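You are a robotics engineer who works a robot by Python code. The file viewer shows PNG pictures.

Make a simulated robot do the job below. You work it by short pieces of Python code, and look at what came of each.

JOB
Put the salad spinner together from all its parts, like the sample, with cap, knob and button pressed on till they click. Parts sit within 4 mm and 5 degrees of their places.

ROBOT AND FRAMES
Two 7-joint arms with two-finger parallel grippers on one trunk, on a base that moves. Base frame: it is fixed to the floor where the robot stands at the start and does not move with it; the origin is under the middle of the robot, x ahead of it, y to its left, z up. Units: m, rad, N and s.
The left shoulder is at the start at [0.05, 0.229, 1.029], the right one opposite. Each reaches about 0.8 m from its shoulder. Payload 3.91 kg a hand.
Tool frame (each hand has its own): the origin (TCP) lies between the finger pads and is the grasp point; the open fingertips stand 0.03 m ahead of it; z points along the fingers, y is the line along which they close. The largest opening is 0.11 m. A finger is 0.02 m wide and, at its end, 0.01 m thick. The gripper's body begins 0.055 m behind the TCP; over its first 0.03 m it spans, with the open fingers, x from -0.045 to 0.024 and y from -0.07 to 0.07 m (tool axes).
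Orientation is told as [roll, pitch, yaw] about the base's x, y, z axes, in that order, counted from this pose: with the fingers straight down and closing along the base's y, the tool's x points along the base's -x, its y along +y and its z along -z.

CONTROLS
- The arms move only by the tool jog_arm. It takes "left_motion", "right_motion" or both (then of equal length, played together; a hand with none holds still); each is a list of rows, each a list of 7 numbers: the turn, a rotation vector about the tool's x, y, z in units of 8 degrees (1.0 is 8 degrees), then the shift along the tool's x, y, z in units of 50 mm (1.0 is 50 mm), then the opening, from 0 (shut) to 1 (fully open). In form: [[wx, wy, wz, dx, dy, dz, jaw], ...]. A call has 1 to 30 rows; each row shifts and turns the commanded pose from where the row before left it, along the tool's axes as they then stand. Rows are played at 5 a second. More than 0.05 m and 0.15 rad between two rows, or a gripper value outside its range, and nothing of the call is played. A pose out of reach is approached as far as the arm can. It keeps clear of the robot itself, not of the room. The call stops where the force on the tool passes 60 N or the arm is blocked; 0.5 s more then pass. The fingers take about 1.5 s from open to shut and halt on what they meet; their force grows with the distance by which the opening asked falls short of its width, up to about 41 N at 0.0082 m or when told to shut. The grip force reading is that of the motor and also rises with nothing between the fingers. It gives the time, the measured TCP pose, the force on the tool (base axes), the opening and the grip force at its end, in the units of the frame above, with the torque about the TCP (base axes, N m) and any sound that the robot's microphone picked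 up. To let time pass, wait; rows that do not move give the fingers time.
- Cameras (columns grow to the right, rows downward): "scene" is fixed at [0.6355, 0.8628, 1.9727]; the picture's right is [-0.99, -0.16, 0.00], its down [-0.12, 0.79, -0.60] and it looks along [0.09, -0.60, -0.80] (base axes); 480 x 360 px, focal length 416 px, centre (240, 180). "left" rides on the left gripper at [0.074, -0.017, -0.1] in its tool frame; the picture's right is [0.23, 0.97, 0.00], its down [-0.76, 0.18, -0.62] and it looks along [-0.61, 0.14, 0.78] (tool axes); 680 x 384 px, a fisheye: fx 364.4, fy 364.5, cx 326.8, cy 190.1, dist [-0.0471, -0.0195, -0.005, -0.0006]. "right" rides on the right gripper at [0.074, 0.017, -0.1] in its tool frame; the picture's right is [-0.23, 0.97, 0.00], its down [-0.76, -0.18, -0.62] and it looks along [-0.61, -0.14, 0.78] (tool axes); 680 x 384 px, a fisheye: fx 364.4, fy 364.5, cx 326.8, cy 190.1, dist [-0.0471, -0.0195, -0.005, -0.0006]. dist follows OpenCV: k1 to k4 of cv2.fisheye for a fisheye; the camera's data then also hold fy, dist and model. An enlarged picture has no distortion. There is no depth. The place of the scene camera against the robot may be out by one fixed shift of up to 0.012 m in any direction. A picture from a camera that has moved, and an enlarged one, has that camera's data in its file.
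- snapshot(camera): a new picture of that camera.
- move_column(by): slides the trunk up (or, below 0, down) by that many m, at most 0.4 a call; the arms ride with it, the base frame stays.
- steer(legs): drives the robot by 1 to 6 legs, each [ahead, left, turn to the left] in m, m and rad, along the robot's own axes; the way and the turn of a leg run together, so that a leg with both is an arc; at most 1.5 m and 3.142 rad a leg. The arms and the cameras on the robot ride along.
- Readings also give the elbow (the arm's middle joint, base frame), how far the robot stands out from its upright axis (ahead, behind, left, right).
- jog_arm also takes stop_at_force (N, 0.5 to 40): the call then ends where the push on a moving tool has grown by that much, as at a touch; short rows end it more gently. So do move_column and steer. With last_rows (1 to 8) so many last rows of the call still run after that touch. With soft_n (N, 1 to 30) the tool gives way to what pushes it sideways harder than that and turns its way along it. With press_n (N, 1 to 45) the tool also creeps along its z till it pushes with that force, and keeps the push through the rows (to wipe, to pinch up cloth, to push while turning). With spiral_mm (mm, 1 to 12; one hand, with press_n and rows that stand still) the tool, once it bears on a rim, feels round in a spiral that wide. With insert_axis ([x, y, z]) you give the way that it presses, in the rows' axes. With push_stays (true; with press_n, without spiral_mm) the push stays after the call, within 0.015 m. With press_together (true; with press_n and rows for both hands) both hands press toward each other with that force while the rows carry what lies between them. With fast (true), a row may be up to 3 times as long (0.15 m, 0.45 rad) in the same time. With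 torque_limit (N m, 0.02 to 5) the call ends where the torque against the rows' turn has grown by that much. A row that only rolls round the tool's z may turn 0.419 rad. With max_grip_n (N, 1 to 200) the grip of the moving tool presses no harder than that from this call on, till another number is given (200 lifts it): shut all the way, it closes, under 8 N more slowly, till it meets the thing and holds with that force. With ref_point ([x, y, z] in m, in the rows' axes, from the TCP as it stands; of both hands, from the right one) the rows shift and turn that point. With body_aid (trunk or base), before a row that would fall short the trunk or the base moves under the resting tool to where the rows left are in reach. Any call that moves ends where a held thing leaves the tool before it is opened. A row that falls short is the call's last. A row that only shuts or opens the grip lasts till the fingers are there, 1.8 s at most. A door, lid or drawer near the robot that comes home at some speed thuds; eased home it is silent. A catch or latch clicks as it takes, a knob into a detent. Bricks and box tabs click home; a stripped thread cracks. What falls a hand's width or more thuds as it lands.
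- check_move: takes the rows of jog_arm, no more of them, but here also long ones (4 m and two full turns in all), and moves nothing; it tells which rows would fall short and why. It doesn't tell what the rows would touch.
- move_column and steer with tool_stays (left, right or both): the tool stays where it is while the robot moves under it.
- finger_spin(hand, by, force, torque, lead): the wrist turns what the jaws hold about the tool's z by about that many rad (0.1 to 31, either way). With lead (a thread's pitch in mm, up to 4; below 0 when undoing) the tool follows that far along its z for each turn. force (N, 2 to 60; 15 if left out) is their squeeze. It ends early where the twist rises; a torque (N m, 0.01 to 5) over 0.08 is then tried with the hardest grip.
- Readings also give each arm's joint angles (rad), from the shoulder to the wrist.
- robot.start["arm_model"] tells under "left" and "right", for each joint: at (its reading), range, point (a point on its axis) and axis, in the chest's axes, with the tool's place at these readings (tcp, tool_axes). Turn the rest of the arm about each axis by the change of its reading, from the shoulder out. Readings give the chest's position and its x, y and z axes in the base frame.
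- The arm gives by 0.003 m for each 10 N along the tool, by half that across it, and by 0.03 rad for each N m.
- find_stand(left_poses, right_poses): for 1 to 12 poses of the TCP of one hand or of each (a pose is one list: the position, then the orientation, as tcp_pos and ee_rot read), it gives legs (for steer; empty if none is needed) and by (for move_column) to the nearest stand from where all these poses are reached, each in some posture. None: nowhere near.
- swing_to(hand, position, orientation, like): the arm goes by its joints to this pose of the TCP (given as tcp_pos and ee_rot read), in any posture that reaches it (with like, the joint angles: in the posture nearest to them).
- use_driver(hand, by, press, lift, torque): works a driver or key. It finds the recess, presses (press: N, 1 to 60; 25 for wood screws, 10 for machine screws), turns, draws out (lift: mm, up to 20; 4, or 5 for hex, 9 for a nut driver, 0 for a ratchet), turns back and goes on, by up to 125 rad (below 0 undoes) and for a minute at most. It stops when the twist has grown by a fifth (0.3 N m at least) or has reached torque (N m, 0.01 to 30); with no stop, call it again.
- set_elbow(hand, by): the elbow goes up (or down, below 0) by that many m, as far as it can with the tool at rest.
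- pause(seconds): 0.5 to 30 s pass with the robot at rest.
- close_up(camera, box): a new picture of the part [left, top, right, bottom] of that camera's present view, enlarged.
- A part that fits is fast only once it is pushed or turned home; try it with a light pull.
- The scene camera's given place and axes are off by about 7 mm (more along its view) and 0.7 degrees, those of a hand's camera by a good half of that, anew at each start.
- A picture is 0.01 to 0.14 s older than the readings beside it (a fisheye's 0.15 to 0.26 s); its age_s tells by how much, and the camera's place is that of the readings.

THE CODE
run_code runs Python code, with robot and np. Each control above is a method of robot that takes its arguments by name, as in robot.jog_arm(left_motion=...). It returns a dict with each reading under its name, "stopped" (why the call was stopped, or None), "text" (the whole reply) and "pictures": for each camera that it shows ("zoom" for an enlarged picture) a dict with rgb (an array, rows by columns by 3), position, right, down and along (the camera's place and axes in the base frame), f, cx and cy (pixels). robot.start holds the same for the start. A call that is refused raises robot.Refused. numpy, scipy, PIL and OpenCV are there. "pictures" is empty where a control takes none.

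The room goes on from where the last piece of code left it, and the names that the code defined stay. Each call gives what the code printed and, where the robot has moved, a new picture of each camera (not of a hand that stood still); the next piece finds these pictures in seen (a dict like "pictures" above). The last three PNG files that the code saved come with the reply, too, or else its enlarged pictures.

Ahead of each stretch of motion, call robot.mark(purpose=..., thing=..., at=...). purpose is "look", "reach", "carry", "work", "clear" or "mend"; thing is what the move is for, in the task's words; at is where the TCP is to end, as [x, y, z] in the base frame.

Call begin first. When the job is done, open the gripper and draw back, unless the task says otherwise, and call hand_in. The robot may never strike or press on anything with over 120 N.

Request:
begin()

```text
The code runs in /workdir/runs/start0.
t: 0.0
left_tcp_pos: [0.4052, 0.0952, 1.1148]
left_ee_rot: [0.0, -0.001, 0.002]
left_wrist_force: [0.0, 0.2, -0.8]
left_torque: [0.0, -0.02, -0.01]
left_finger_gap: 0.1099
left_grip_force: 0.1
left_joint angles: [2.063, 0.438, -1.332, 1.518, -1.105, 2.011, -1.899]
left_elbow: [0.301, 0.3423, 1.1705]
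right_tcp_pos: [0.3793, -0.2948, 1.0637]
right_ee_rot: [0.004, -0.001, 0.0]
right_wrist_force: [0.6, -1.0, 0.2]
right_torque: [-0.04, 0.0, 0.0]
right_finger_gap: 0.1099
right_grip_force: 0.1
right_joint angles: [-0.262, 2.309, 0.604, 1.829, -0.824, 1.59, -2.55]
right_elbow: [0.1226, -0.4526, 1.2347]
trunk travel left (down, up): [-0.249, 0.254]
robot x, y, heading: [-0.0039, 0.0049, 0.001]
stands out: [0.451, 0.295, 0.41, 0.525]
chest position: [-0.0003, -0.0004, 1.0288]
chest axes: [[1.0, 0.0, 0.0], [0.0, 1.0, 0.0], [0.0, 0.0, 1.0]]
at 0 s; pictures: scene, right, left
```

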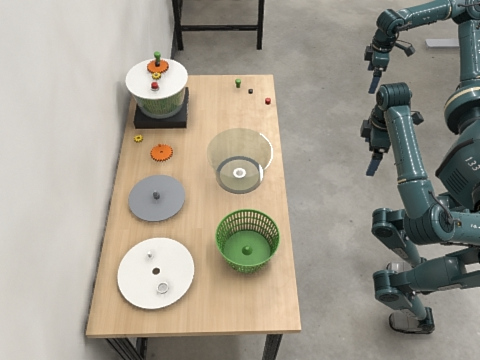

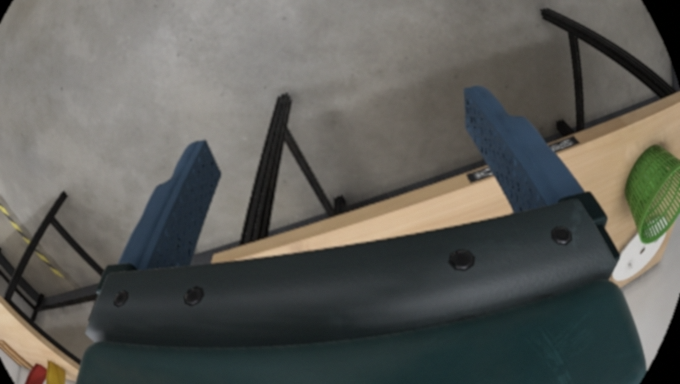

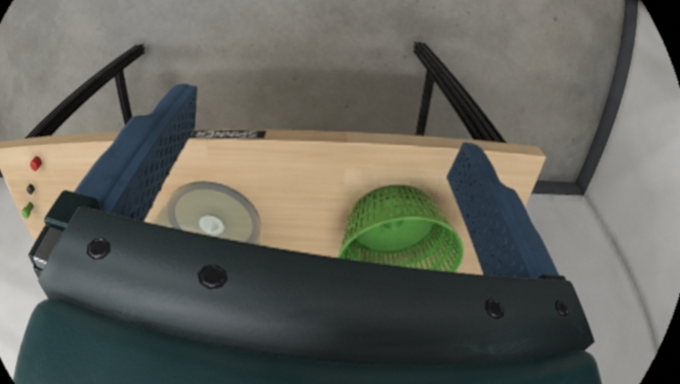

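```python
from PIL import Image
import numpy as np
print(robot.start.keys())
print(robot.start['arm_model'])
for k,v in robot.start['pictures'].items():
    print(k,{a:b for a,b in v.items() if a!='rgb'})
def cu(cam,box,name):
    r=robot.close_up(camera=cam,box=box)
    p=r['pictures']['zoom']
    Image.fromarray(p['rgb']).save(name+'.png')
    print(name,p['rgb'].shape,{a:b for a,b in p.items() if a!='rgb'})
    return p
z1=cu('scene',[115,40,205,130],'sample')
z2=cu('scene',[110,120,210,230],'gears')
z3=cu('scene',[105,225,205,320],'lid')
```

```text
dict_keys(['stopped', 'text', 't', 'left_tcp_pos', 'left_ee_rot', 'left_wrist_force', 'left_torque', 'left_finger_gap', 'left_grip_force', 'left_joint angles', 'left_elbow', 'right_tcp_pos', 'right_ee_rot', 'right_wrist_force', 'right_torque', 'right_finger_gap', 'right_grip_force', 'right_joint angles', 'right_elbow', 'trunk travel left (down, up)', 'robot x, y, heading', 'stands out', 'chest position', 'chest axes', 'pictures', 'arm_model'])
{'left': {'at': [2.06368, 0.43773, -1.33151, 1.51844, -1.10514, 2.00992, -1.89822], 'range': [[-1.15192, 2.96706], [-0.40143, 2.56563], [-2.56563, 2.56563], [0.03491, 2.51327], [-2.86234, 2.86234], [-2.00713, 2.00713], [-3.00197, 3.00197]], 'point': [[0.05, 0.1646, 0.0], [0.05, 0.229, 0.0], [0.1242, 0.2684, 0.0399], [0.3024, 0.3428, 0.1409], [0.3461, 0.27, 0.1899], [0.4057, 0.0953, 0.2767], [0.4057, 0.0953, 0.2217]], 'axis': [[0.0, -1.0, 0.0], [-0.4731, 0.0, 0.881], [-0.7979, -0.4239, -0.4285], [0.5482, -0.2147, -0.8083], [-0.2922, 0.8564, -0.4256], [0.9464, 0.3231, 0.0004], [-0.0005, 0.0003, 1.0]], 'slides': [False, False, False, False, False, False, False], 'tcp': [0.4058, 0.0952, 0.0867], 'tool_axes': [[-1.0, -0.0016, -0.0005], [-0.0016, 1.0, -0.0003], [0.0005, -0.0003, -1.0]]},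 'right': {'at': [-0.2618, 2.30977, 0.60319, 1.82893, -0.82449, 1.58982, -2.54993], 'range': [[-1.15192, 2.96706], [-0.40143, 2.56563], [-2.56563, 2.56563], [0.03491, 2.51327], [-2.86234, 2.86234], [-2.00713, 2.00713], [-3.00197, 3.00197]], 'point': [[0.05, -0.1646, 0.0], [0.05, -0.229, 0.0], [0.0662, -0.2977, 0.0605], [0.1221, -0.4505, 0.2055], [0.2097, -0.4093, 0.2209], [0.379, -0.2954, 0.2249], [0.3789, -0.2954, 0.1699]], 'axis': [[0.0, -1.0, 0.0], [-0.9659, 0.0, 0.2588], [0.1743, -0.7392, 0.6505], [-0.3903, 0.5547, 0.7348], [0.8295, 0.5581, 0.0194], [-0.5582, 0.8297, 0.0011], [-0.0003, 0.0011, -1.0]], 'slides': [False, False, False, False, False, False, False], 'tcp': [0.3789, -0.2952, 0.0349], 'tool_axes': [[-1.0, -0.0005, 0.0003], [-0.0005, 1.0, 0.0011], [-0.0003, 0.0011, -1.0]]}}
scene {'position': array([0.6355, 0.8628, 1.9727]), 'right': array([-0.9878, -0.1559,  0.    ]), 'down': array([-0.1244,  0.7884, -0.6024]), 'along': array([ 0.0939, -0.5951, -0.7982]), 'f': 415.5, 'cx': 240.0, 'cy': 180.0, 'age_s': 0.04}
right {'position': array([ 0.3058, -0.2789,  1.1634]), 'right': array([2.274e-01, 9.738e-01, 4.000e-04]), 'down': array([ 0.7615, -0.1781,  0.6233]), 'along': array([ 0.607 , -0.1414, -0.782 ]), 'f': 364.4, 'cx': 326.8, 'cy': 190.1, 'fy': 364.5, 'dist': array([-0.0471, -0.0195, -0.005 , -0.0006]), 'model': 'fisheye', 'age_s': 0.206}
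left {'position': array([0.3313, 0.0808, 1.2157]), 'right': array([-0.2294,  0.9734,  0.0013]), 'down': array([0.7613, 0.1786, 0.6234]), 'along': array([ 0.6065,  0.1439, -0.782 ]), 'f': 364.4, 'cx': 326.8, 'cy': 190.1, 'fy': 364.5, 'dist': array([-0.0471, -0.0195, -0.005 , -0.0006]), 'model': 'fisheye', 'age_s': 0.228}
sample (360, 480, 3) {'position': array([0.6355, 0.8628, 1.9727]), 'right': array([-0.9878, -0.1559,  0.    ]), 'down': array([-0.1244,  0.7884, -0.6024]), 'along': array([ 0.0939, -0.5951, -0.7982]), 'f': 1661.9, 'cx': 560.0, 'cy': 560.0, 'age_s': 0.04}
gears (360, 480, 3) {'position': array([0.6355, 0.8628, 1.9727]), 'right': array([-0.9878, -0.1559,  0.    ]), 'down': array([-0.1244,  0.7884, -0.6024]), 'along': array([ 0.0939, -0.5951, -0.7982]), 'f': 1359.7, 'cx': 501.8, 'cy': 196.4, 'age_s': 0.04}
lid (360, 480, 3) {'position': array([0.6355, 0.8628, 1.9727]), 'right': array([-0.9878, -0.1559,  0.    ]), 'down': array([-0.1244,  0.7884, -0.6024]), 'along': array([ 0.0939, -0.5951, -0.7982]), 'f': 1574.4, 'cx': 562.1, 'cy': -170.5, 'age_s': 0.04}
at 0 s; pictures: sample.png, gears.png, lid.png
```

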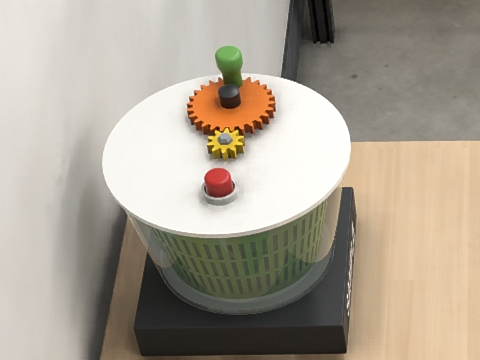

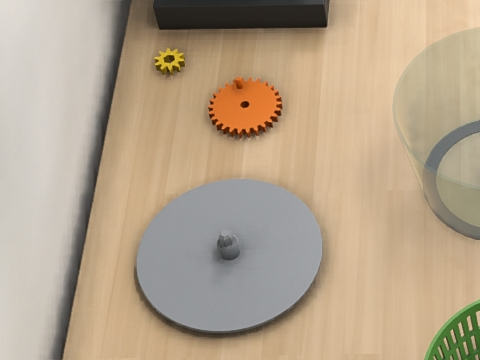

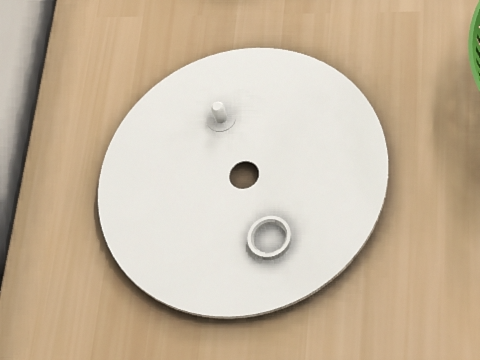

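```python
z4=cu('scene',[195,115,285,205],'bowl')
z5=cu('scene',[200,195,290,285],'basket')
z6=cu('scene',[220,65,290,115],'small')
```

```text
bowl (360, 480, 3) {'position': array([0.6355, 0.8628, 1.9727]), 'right': array([-0.9878, -0.1559,  0.    ]), 'down': array([-0.1244,  0.7884, -0.6024]), 'along': array([ 0.0939, -0.5951, -0.7982]), 'f': 1661.9, 'cx': 240.0, 'cy': 260.0, 'age_s': 0.04}
basket (360, 480, 3) {'position': array([0.6355, 0.8628, 1.9727]), 'right': array([-0.9878, -0.1559,  0.    ]), 'down': array([-0.1244,  0.7884, -0.6024]), 'along': array([ 0.0939, -0.5951, -0.7982]), 'f': 1661.9, 'cx': 220.0, 'cy': -60.0, 'age_s': 0.04}
small (360, 480, 3) {'position': array([0.6355, 0.8628, 1.9727]), 'right': array([-0.9878, -0.1559,  0.    ]), 'down': array([-0.1244,  0.7884, -0.6024]), 'along': array([ 0.0939, -0.5951, -0.7982]), 'f': 2849.0, 'cx': 137.1, 'cy': 797.1, 'age_s': 0.04}
at 0 s; pictures: bowl.png, basket.png, small.png
```

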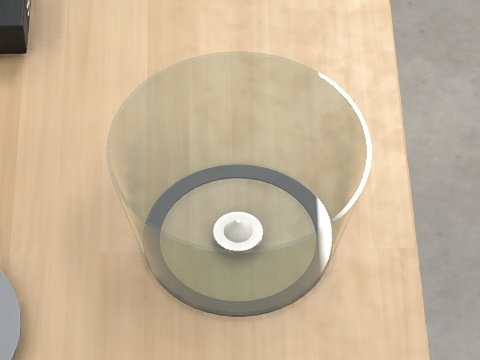

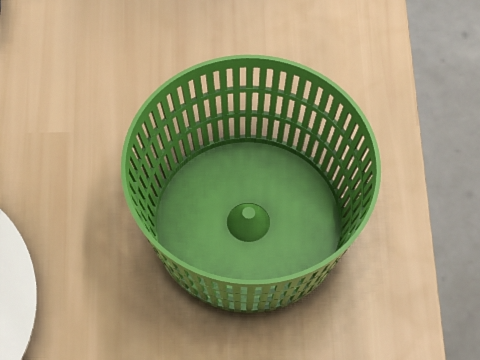

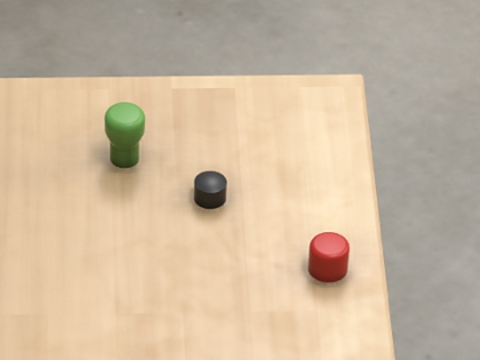

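```python
def cu2(cam,box,name,s=2):
    r=robot.close_up(camera=cam,box=box)
    p=r['pictures']['zoom']
    im=Image.fromarray(p['rgb']); im=im.resize((im.width*s,im.height*s),Image.LANCZOS); im.save(name+'.png')
    print(name,p['rgb'].shape,{a:b for a,b in p.items() if a in('f','cx','cy')})
    return p
z7=cu2('scene',[128,48,188,93],'sample_top')
z8=cu2('scene',[124,125,184,170],'gears2')
z9=cu2('scene',[120,170,194,226],'plate')
```

```text
sample_top (360, 480, 3) {'f': 3323.8, 'cx': 896.0, 'cy': 1056.0}
gears2 (360, 480, 3) {'f': 3323.8, 'cx': 928.0, 'cy': 440.0}
plate (360, 480, 3) {'f': 2670.9, 'cx': 773.6, 'cy': 64.3}
at 0 s; pictures: sample_top.png, gears2.png, plate.png
```

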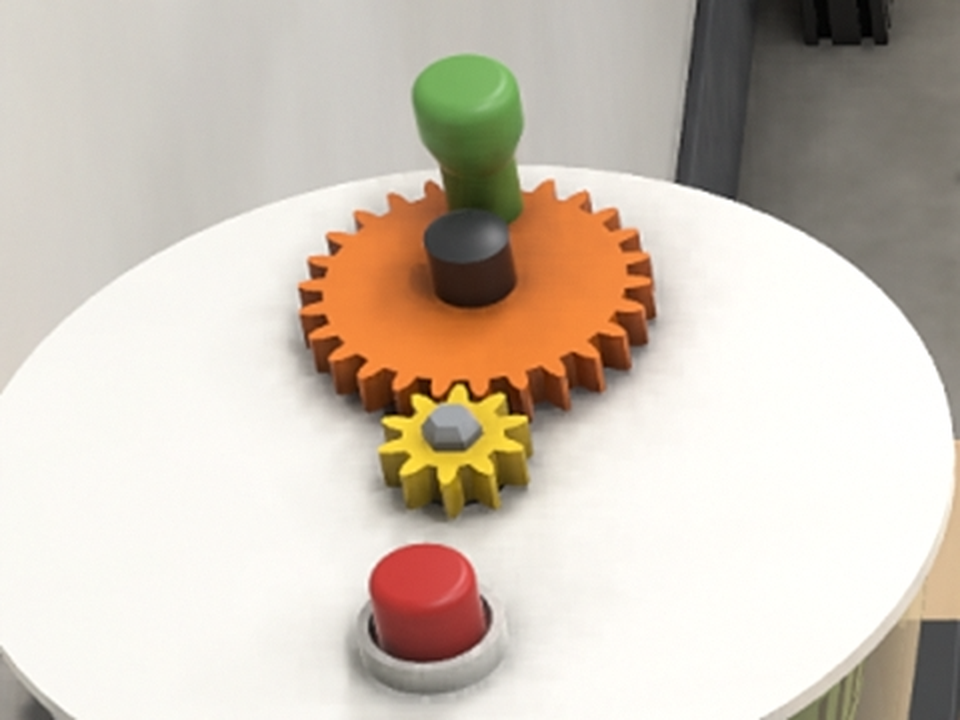

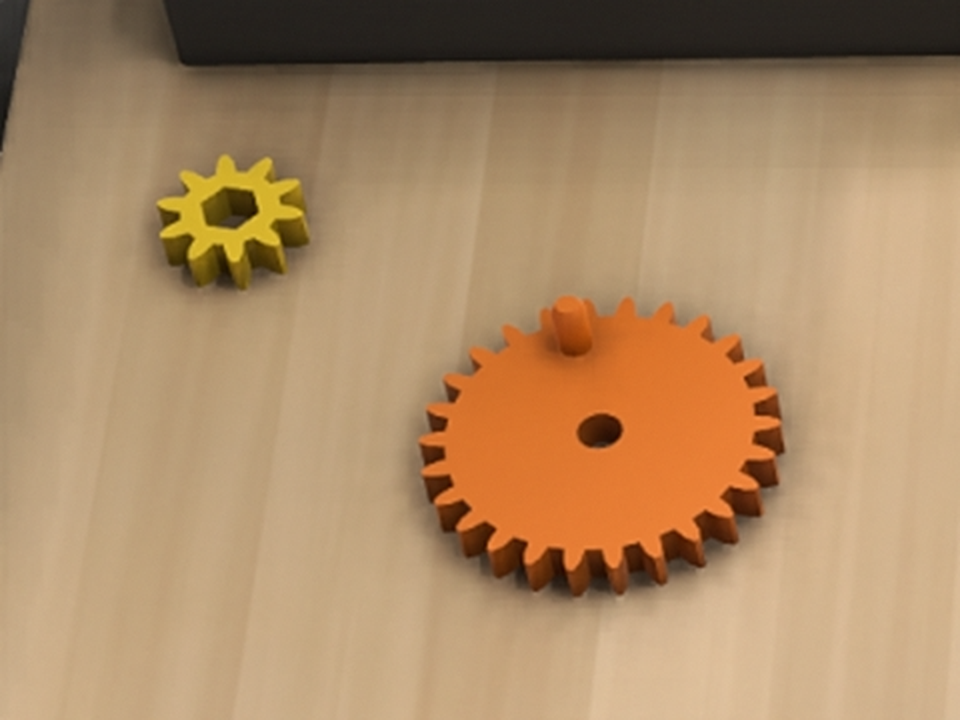

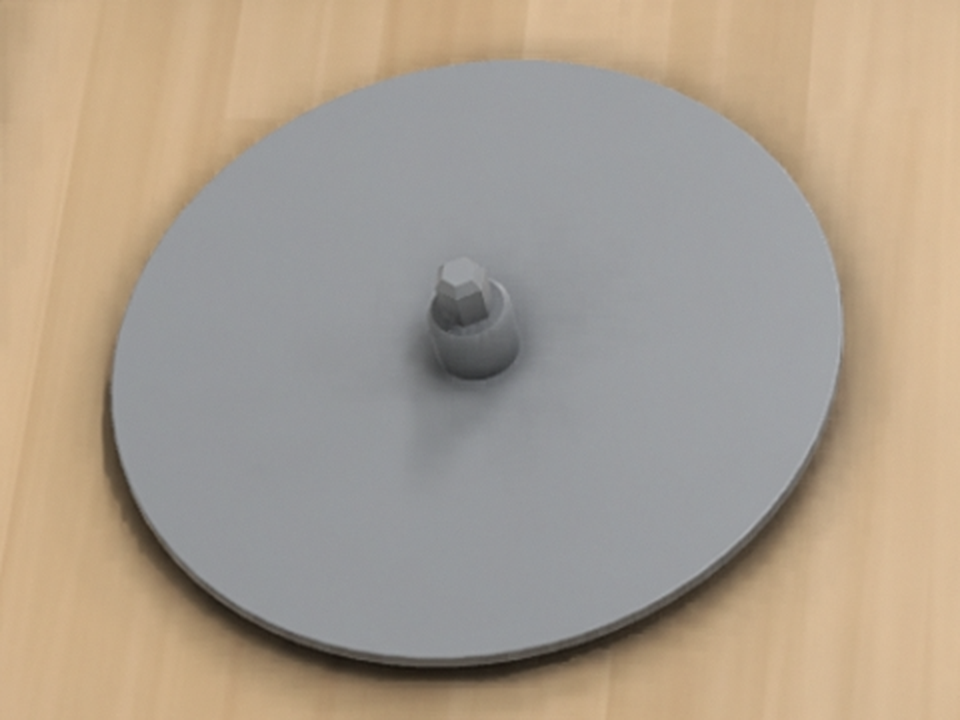

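```python
def cu2(cam,box,name,s=2):
    r=robot.close_up(camera=cam,box=box)
    p=r['pictures']['zoom']
    im=Image.fromarray(p['rgb']); im=im.resize((int(im.width*s),int(im.height*s)),Image.LANCZOS); im.save(name+'.png')
    print(name,p['rgb'].shape,{a:b for a,b in p.items() if a!='rgb'})
    return p
l1=cu2('left',[0,125,120,235],'l_small',1.5)
l2=cu2('left',[140,120,300,250],'l_bowl',1.5)
l3=cu2('left',[330,130,560,290],'l_basket',1.5)
```

```text
l_small (680, 680, 3) {'position': array([0.3313, 0.0808, 1.2157]), 'right': array([-0.2294,  0.9734,  0.0013]), 'down': array([0.7613, 0.1786, 0.6234]), 'along': array([ 0.6065,  0.1439, -0.782 ]), 'f': 834.4, 'cx': 1224.1, 'cy': 379.0, 'age_s': 0.228}
l_bowl (680, 680, 3) {'position': array([0.3313, 0.0808, 1.2157]), 'right': array([-0.2294,  0.9734,  0.0013]), 'down': array([0.7613, 0.1786, 0.6234]), 'along': array([ 0.6065,  0.1439, -0.782 ]), 'f': 1336.3, 'cx': 778.4, 'cy': 361.7, 'age_s': 0.228}
l_basket (680, 680, 3) {'position': array([0.3313, 0.0808, 1.2157]), 'right': array([-0.2294,  0.9734,  0.0013]), 'down': array([0.7613, 0.1786, 0.6234]), 'along': array([ 0.6065,  0.1439, -0.782 ]), 'f': 856.5, 'cx': -7.8, 'cy': 278.8, 'age_s': 0.228}
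at 0 s; pictures: l_small.png, l_bowl.png, l_basket.png
```

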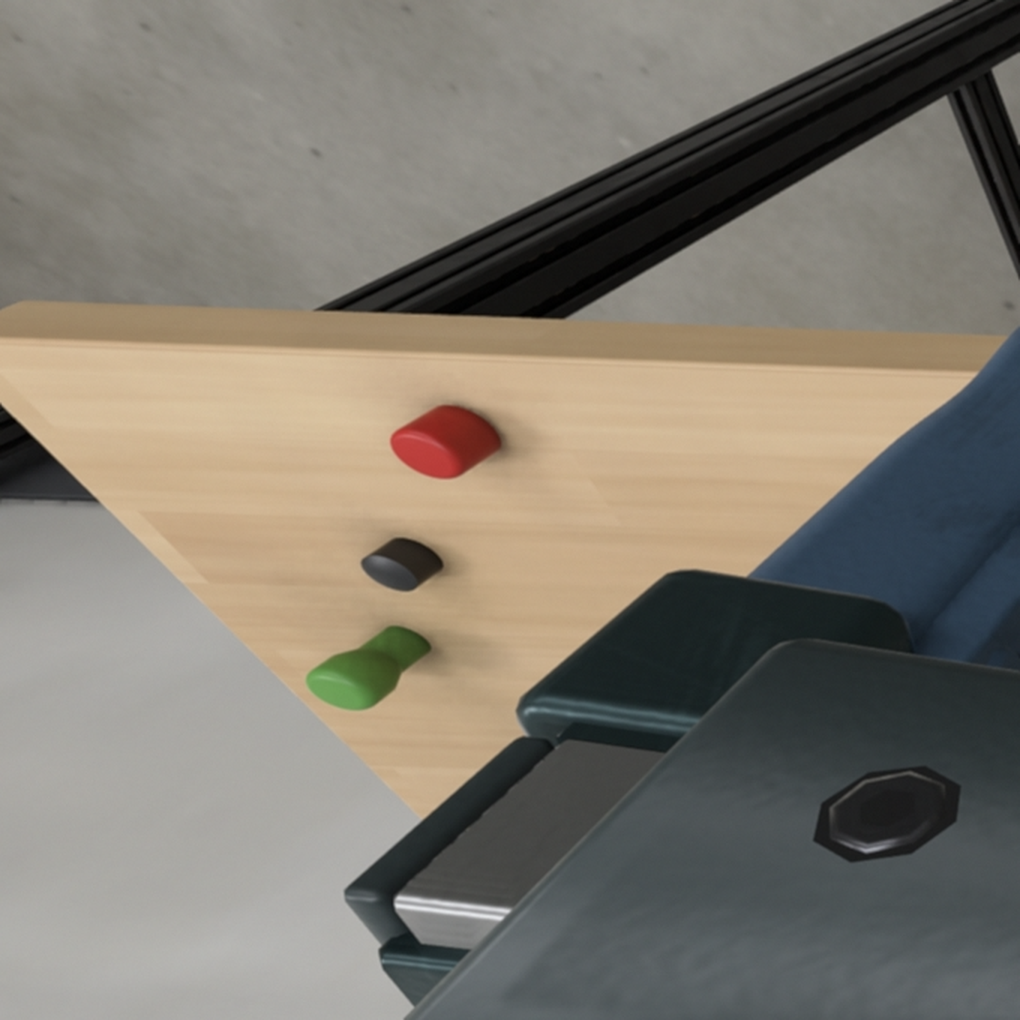

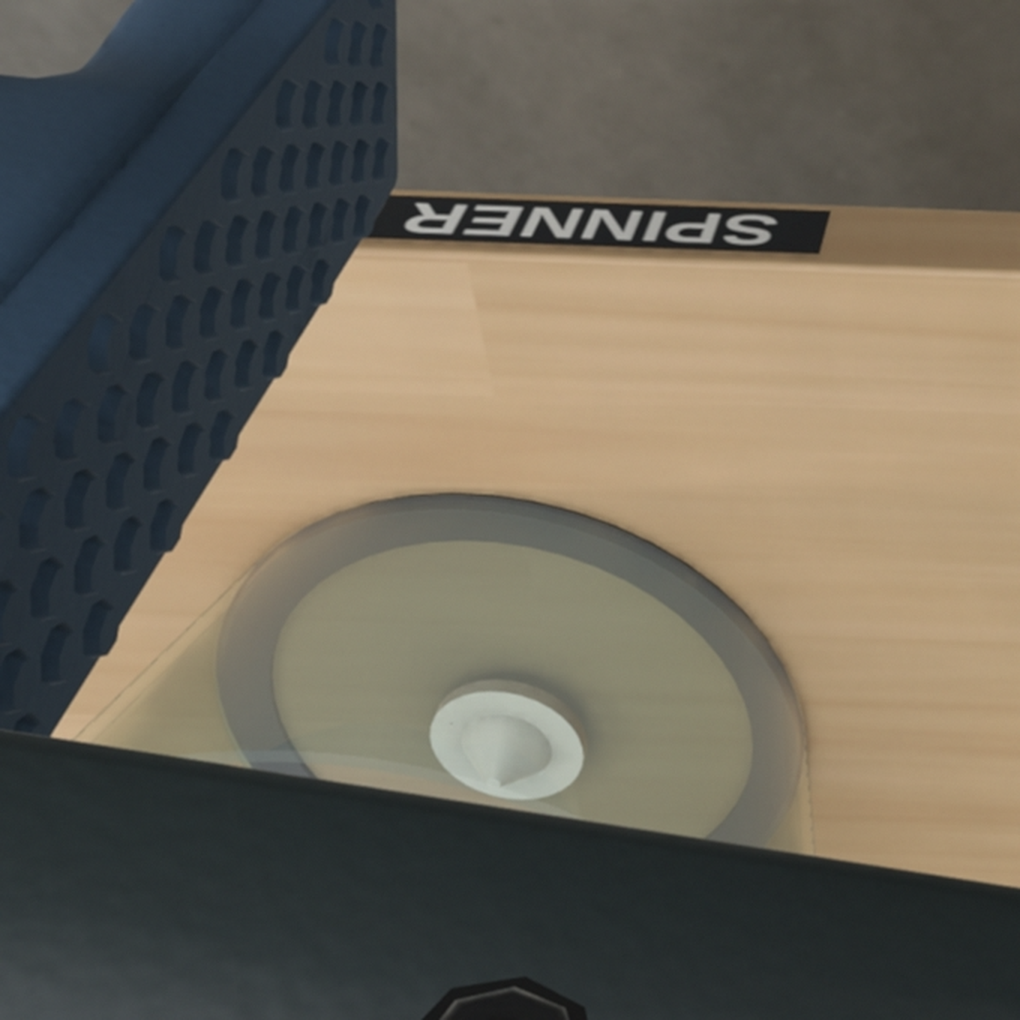

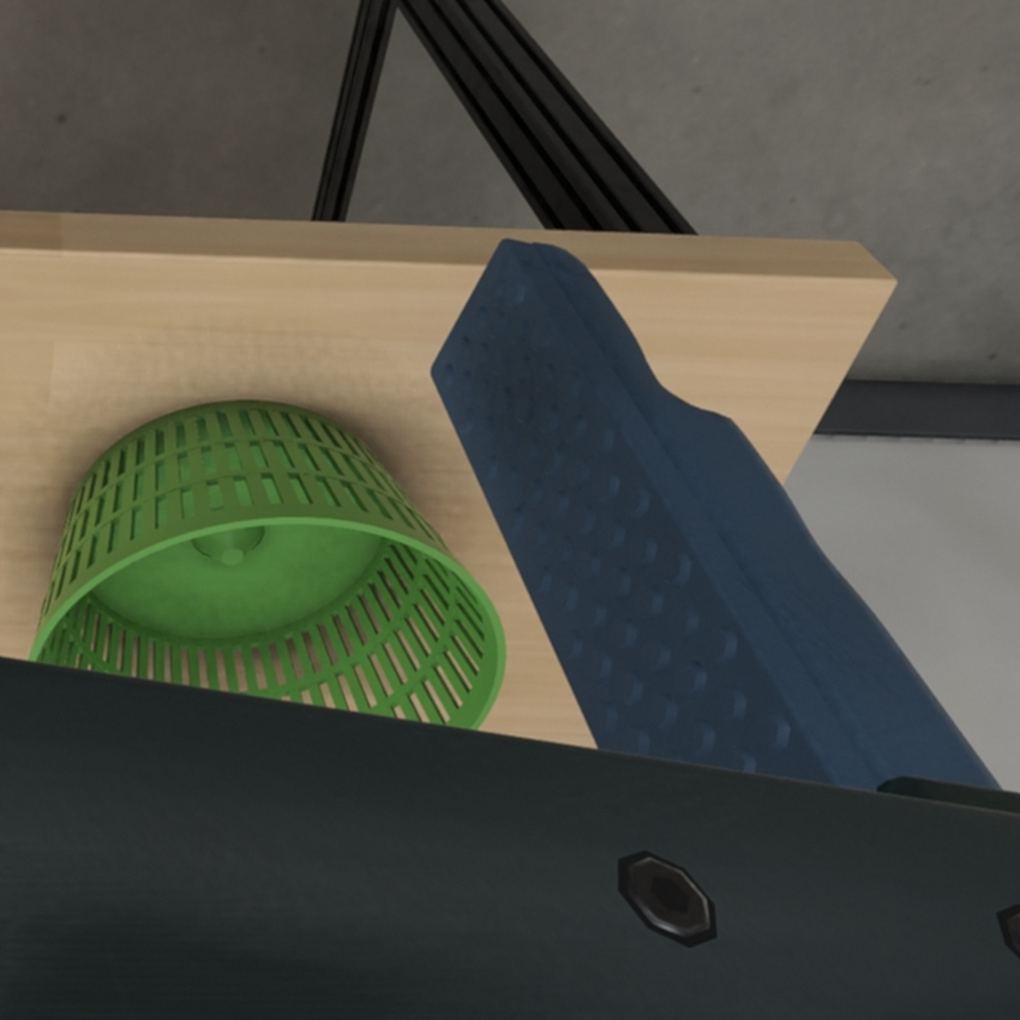

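```python
import cv2
from scipy.spatial.transform import Rotation as Rot
from scipy.optimize import least_squares
def ray(p,u,v,s=1):
    u=u/s; v=v/s
    if p.get('model')=='fisheye':
        K=np.array([[p['f'],0,p['cx']],[0,p['fy'],p['cy']],[0,0,1]])
        x,y=cv2.fisheye.undistortPoints(np.array([[[u,v]]],float),K,np.array(p['dist'],float))[0,0]
    else:
        x=(u-p['cx'])/p['f']; y=(v-p['cy'])/p['f']
    d=np.array(p['along'])+x*np.array(p['right'])+y*np.array(p['down'])
    return np.array(p['position']),d/np.linalg.norm(d)
def onz(p,u,v,z,s=1):
    o,d=ray(p,u,v,s); return o+d*(z-o[2])/d[2]
def tri(*rs):
    A=np.zeros((3,3));b=np.zeros(3)
    for o,d in rs:
        M=np.eye(3)-np.outer(d,d);A+=M;b+=M@o
    x=np.linalg.solve(A,b)
    return x,[np.linalg.norm(np.cross(x-o,d)) for o,d in rs]
def proj(p,X,s=1):
    X=np.atleast_2d(X)-np.array(p['position'])
    c=np.stack([X@np.array(p['right']),X@np.array(p['down']),X@np.array(p['along'])],1)
    if p.get('model')=='fisheye':
        K=np.array([[p['f'],0,p['cx']],[0,p['fy'],p['cy']],[0,0,1]])
        return cv2.fisheye.distortPoints((c[:,:2]/c[:,2:])[None],K,np.array(p['dist'],float))[0]*s
    return np.stack([p['cx']+p['f']*c[:,0]/c[:,2],p['cy']+p['f']*c[:,1]/c[:,2]],1)*s
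np.set_printoptions(precision=4,suppress=True,linewidth=150)
print('button top',tri(ray(z6,329,244),ray(l1,425,451,1.5)))
print('cap top',tri(ray(z6,210.5,180),ray(l1,386,571,1.5)))
print('knob top',tri(ray(z6,124,113),ray(l1,334,689,1.5)))
print('bowl pin tip',tri(ray(z4,238,221),ray(l2,500,783,1.5)))
print('bowl disc',tri(ray(z4,238,231),ray(l2,507,745,1.5)))
print('basket cone top',tri(ray(z5,248.5,212.5),ray(l3,232,556,1.5)))
S=robot.start['pictures']['scene']
print('corner',tri(ray(S,301,329.5),ray(l3,897,281,1.5)))
```

```text
button top (array([ 0.723 , -0.4086,  0.8109]), [np.float64(0.01499462792018403), np.float64(0.01499462792018383)])
cap top (array([ 0.8018, -0.4601,  0.8051]), [np.float64(0.015367112079315477), np.float64(0.01536711207931578)])
knob top (array([ 0.8602, -0.4888,  0.8255]), [np.float64(0.015539416988718092), np.float64(0.01553941698871802)])
bowl pin tip (array([ 0.7722, -0.0182,  0.826 ]), [np.float64(0.013868070210157362), np.float64(0.013868070210157443)])
bowl disc (array([ 0.7725, -0.0197,  0.8106]), [np.float64(0.013421372393511823), np.float64(0.013421372393511856)])
basket cone top (array([0.7001, 0.269 , 0.8193]), [np.float64(0.010946755019394596), np.float64(0.010946755019394546)])
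corner (array([0.5174, 0.4789, 0.7981]), [np.float64(0.007730923943465067), np.float64(0.007730923943464971)])
at 0 s; pictures: none, as the robot has not moved
```

```python
f1=cu2('scene',[355,55,405,100],'fr',2)
f2=cu2('scene',[350,135,400,180],'fl',2)
r1=cu2('right',[560,80,680,290],'r_basket',1.5)
def Rof(rot):
    R0=np.diag([-1.,1,-1])
    return Rot.from_euler('xyz',rot).as_matrix()@R0
st=robot.start
for h,p in(('right',f1),('left',f2)):
    R=Rof(st[h+'_ee_rot']);t=np.array(st[h+'_tcp_pos'])
    print(h,proj(p,[t+R@np.array([0,s*0.06,0.03]) for s in(-1,1)],2))
```

```text
fr (360, 480, 3) {'position': array([0.6355, 0.8628, 1.9727]), 'right': array([-0.9878, -0.1559,  0.    ]), 'down': array([-0.1244,  0.7884, -0.6024]), 'along': array([ 0.0939, -0.5951, -0.7982]), 'f': 3323.8, 'cx': -880.0, 'cy': 1000.0, 'age_s': 0.04}
fl (360, 480, 3) {'position': array([0.6355, 0.8628, 1.9727]), 'right': array([-0.9878, -0.1559,  0.    ]), 'down': array([-0.1244,  0.7884, -0.6024]), 'along': array([ 0.0939, -0.5951, -0.7982]), 'f': 3323.8, 'cx': -840.0, 'cy': 360.0, 'age_s': 0.04}
r_basket (680, 680, 3) {'position': array([ 0.3058, -0.2789,  1.1634]), 'right': array([0.2274, 0.9738, 0.0004]), 'down': array([ 0.7615, -0.1781,  0.6233]), 'along': array([ 0.607 , -0.1414, -0.782 ]), 'f': 158.5, 'cx': 339.9, 'cy': 339.9, 'age_s': 0.206}
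right [[270.0302 339.6902]
 [285.5456 708.0866]]
left [[328.2579 218.5732]
 [346.9116 753.9499]]
at 0 s; pictures: fr.png, fl.png, r_basket.png
```

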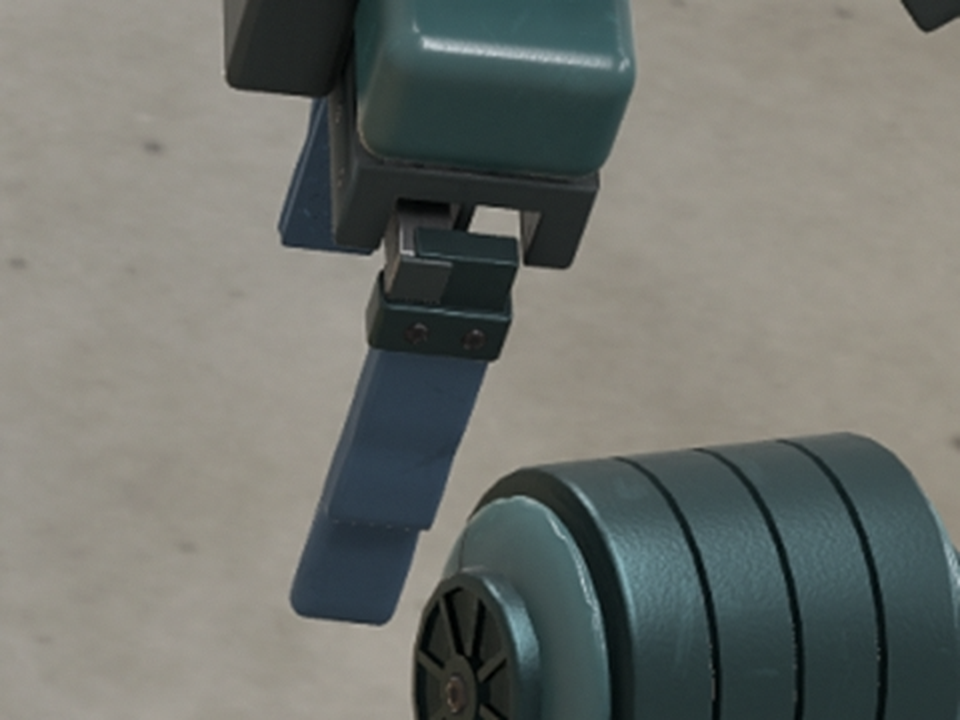

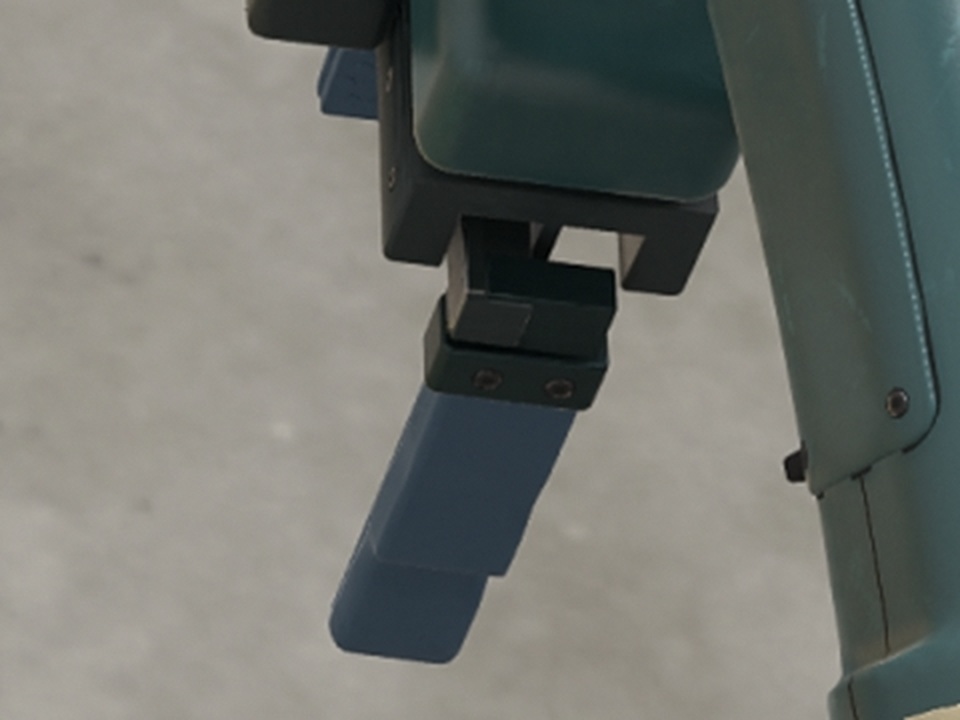

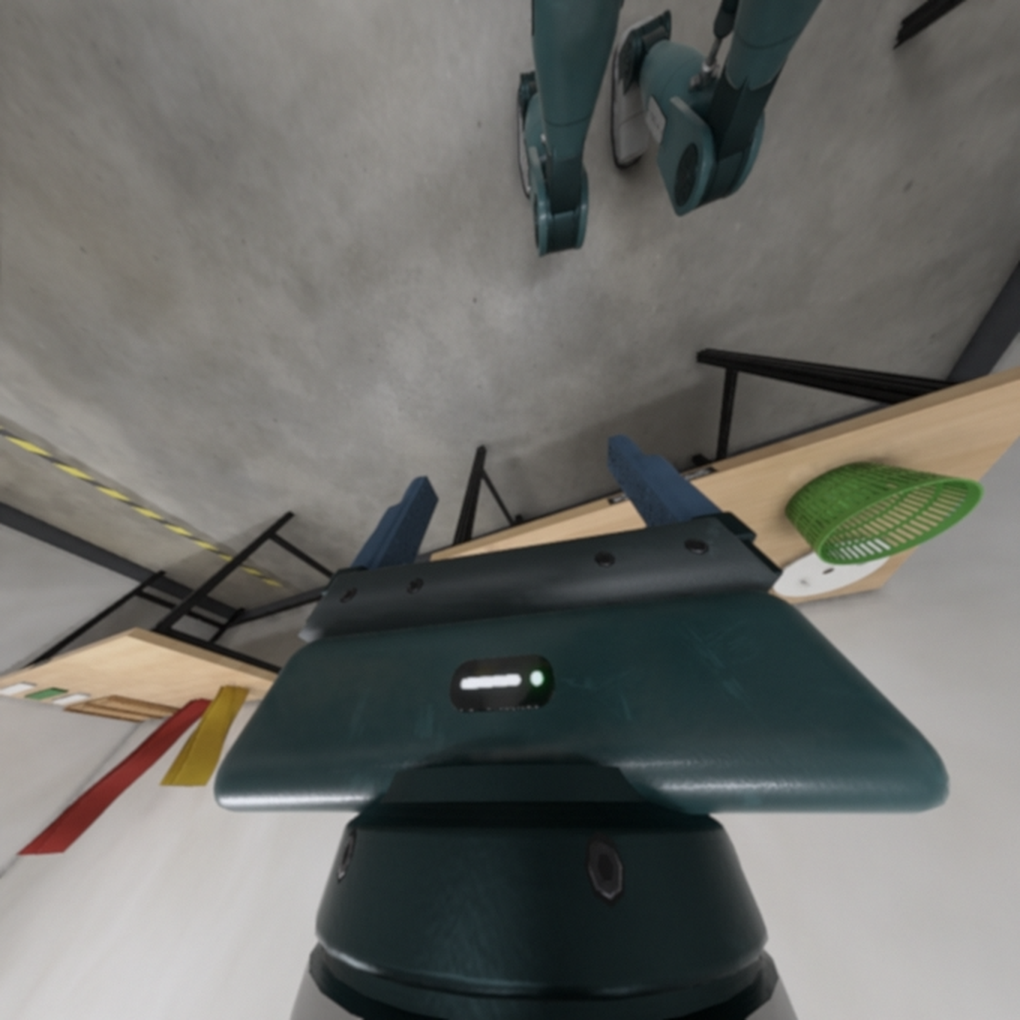

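```python
def cuq(cam,box):
    return robot.close_up(camera=cam,box=box)['pictures']['zoom']
lf1=cuq('left',[140,70,220,150]); lf2=cuq('left',[430,125,510,205])
rf1=cuq('right',[160,125,240,205]); rf2=cuq('right',[445,70,525,150])
from PIL import ImageDraw
def draw(p,pts=None,s=1,col=(255,0,0),r=3):
    im=Image.fromarray(p['rgb'])
    if s!=1: im=im.resize((int(im.width*s),int(im.height*s)),Image.LANCZOS)
    if pts is not None:
        d=ImageDraw.Draw(im)
        for u,v in proj(p,pts,s): d.ellipse([u-r,v-r,u+r,v+r],outline=col)
    return im
def hcat(ims):
    W=sum(i.width for i in ims);H=max(i.height for i in ims);o=Image.new('RGB',(W,H));x=0
    for i in ims:o.paste(i,(x,0));x+=i.width
    return o
for h,ps in(('left',(lf1,lf2)),('right',(rf1,rf2))):
    R=Rof(st[h+'_ee_rot']);t=np.array(st[h+'_tcp_pos'])
    pts=[t+R@np.array([a*0.01,s*0.055,0.03]) for s in(-1,1) for a in (1,-1)]
    hcat([draw(p,pts) for p in ps]).save(h+'_f.png')
    for p in ps: print(proj(p,pts))
    p=ps[0]
    print(R.T@(p['position']-t),R.T@p['right'],R.T@p['down'],R.T@p['along'])
```

```text
[[ 459.0636  237.6757]
 [ 464.0189  527.8149]
 [2164.8719  600.5348]
 [2042.6546  835.8165]]
[[-1715.0494  -199.6193]
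 [-1709.6598   115.9487]
 [  140.262    195.042 ]
 [    7.3332   450.9447]]
[ 0.0738 -0.0143 -0.101 ] [ 0.2275  0.9739 -0.0015] [-0.7623  0.1771 -0.6226] [-0.606   0.1427  0.7826]
[[ 369.6009  195.8514]
 [ 509.4936  459.324 ]
 [2284.1407 -209.0733]
 [2280.6715  116.5445]]
[[-1531.1339   605.3045]
 [-1411.0557   831.4587]
 [  112.2291   257.7336]
 [  109.2512   537.2307]]
[ 0.0734  0.0163 -0.0997] [-0.2274  0.9738  0.0037] [-0.7621 -0.1756 -0.6232] [-0.6062 -0.1445  0.782 ]
at 0 s; pictures: left_f.png, right_f.png
```

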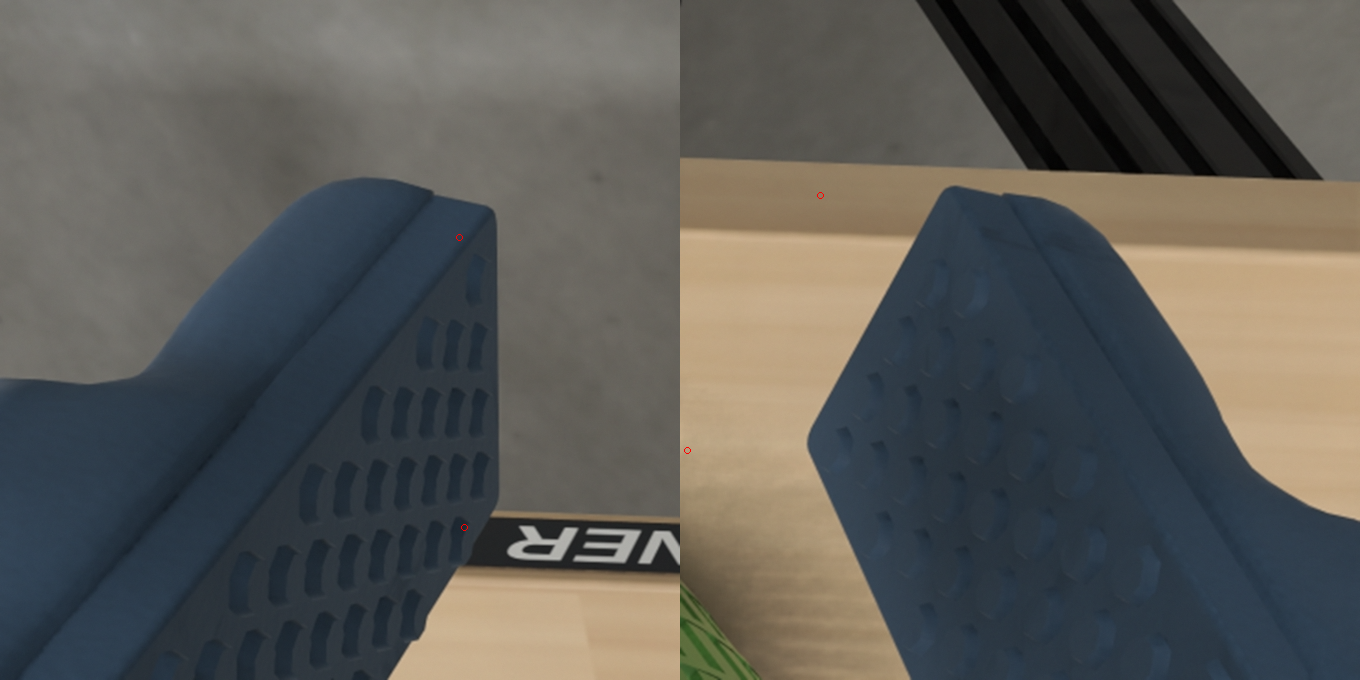

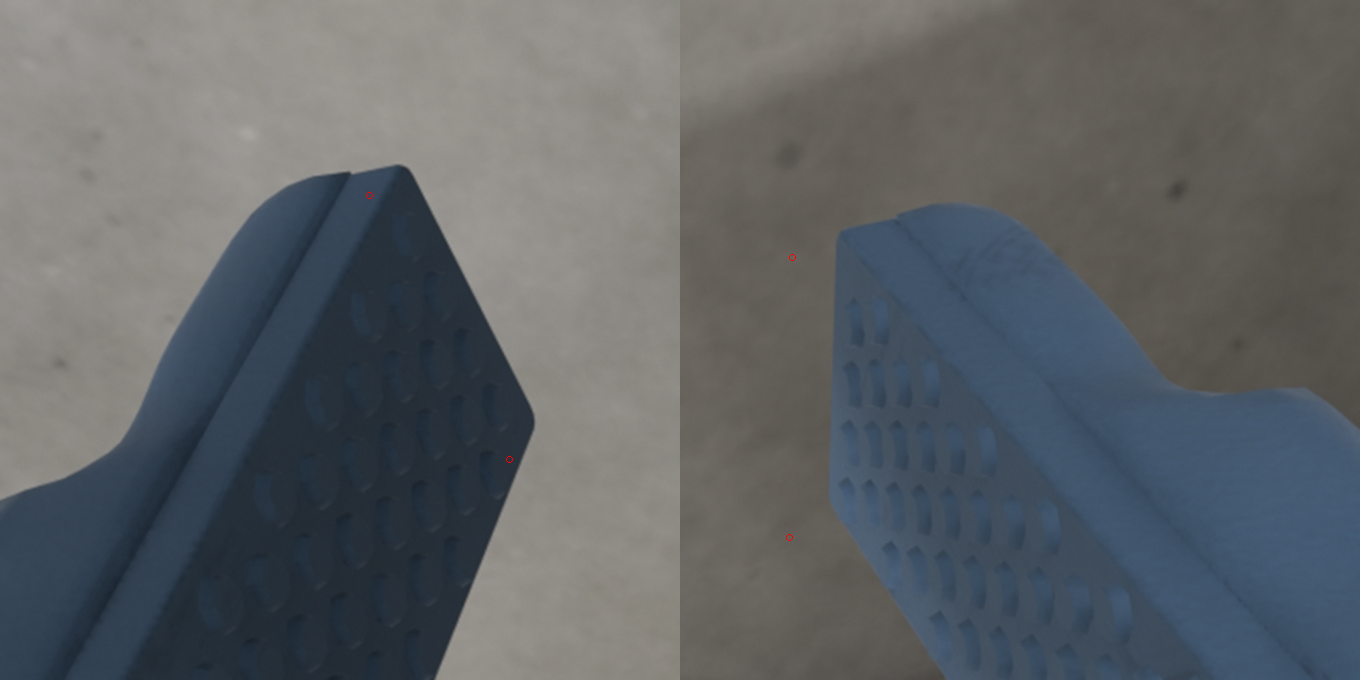

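```python
c1=cuq('scene',[271,307,331,352]); c2=cuq('scene',[60,312,120,357]); c3=cuq('scene',[243,52,303,97])
hcat([draw(p) for p in (c1,c2,c3)]).save('corners.png')
lc1=cuq('left',[510,120,580,190]); rc1=cuq('right',[190,225,260,295]); rl=cuq('right',[460,130,590,200])
hcat([draw(p) for p in (lc1,rc1)]).save('corners2.png')
ll=cuq('left',[180,100,280,170]);
hcat([draw(p) for p in (ll,rl)]).save('label.png')
```

```text
at 0 s; pictures: corners.png, corners2.png, label.png
```

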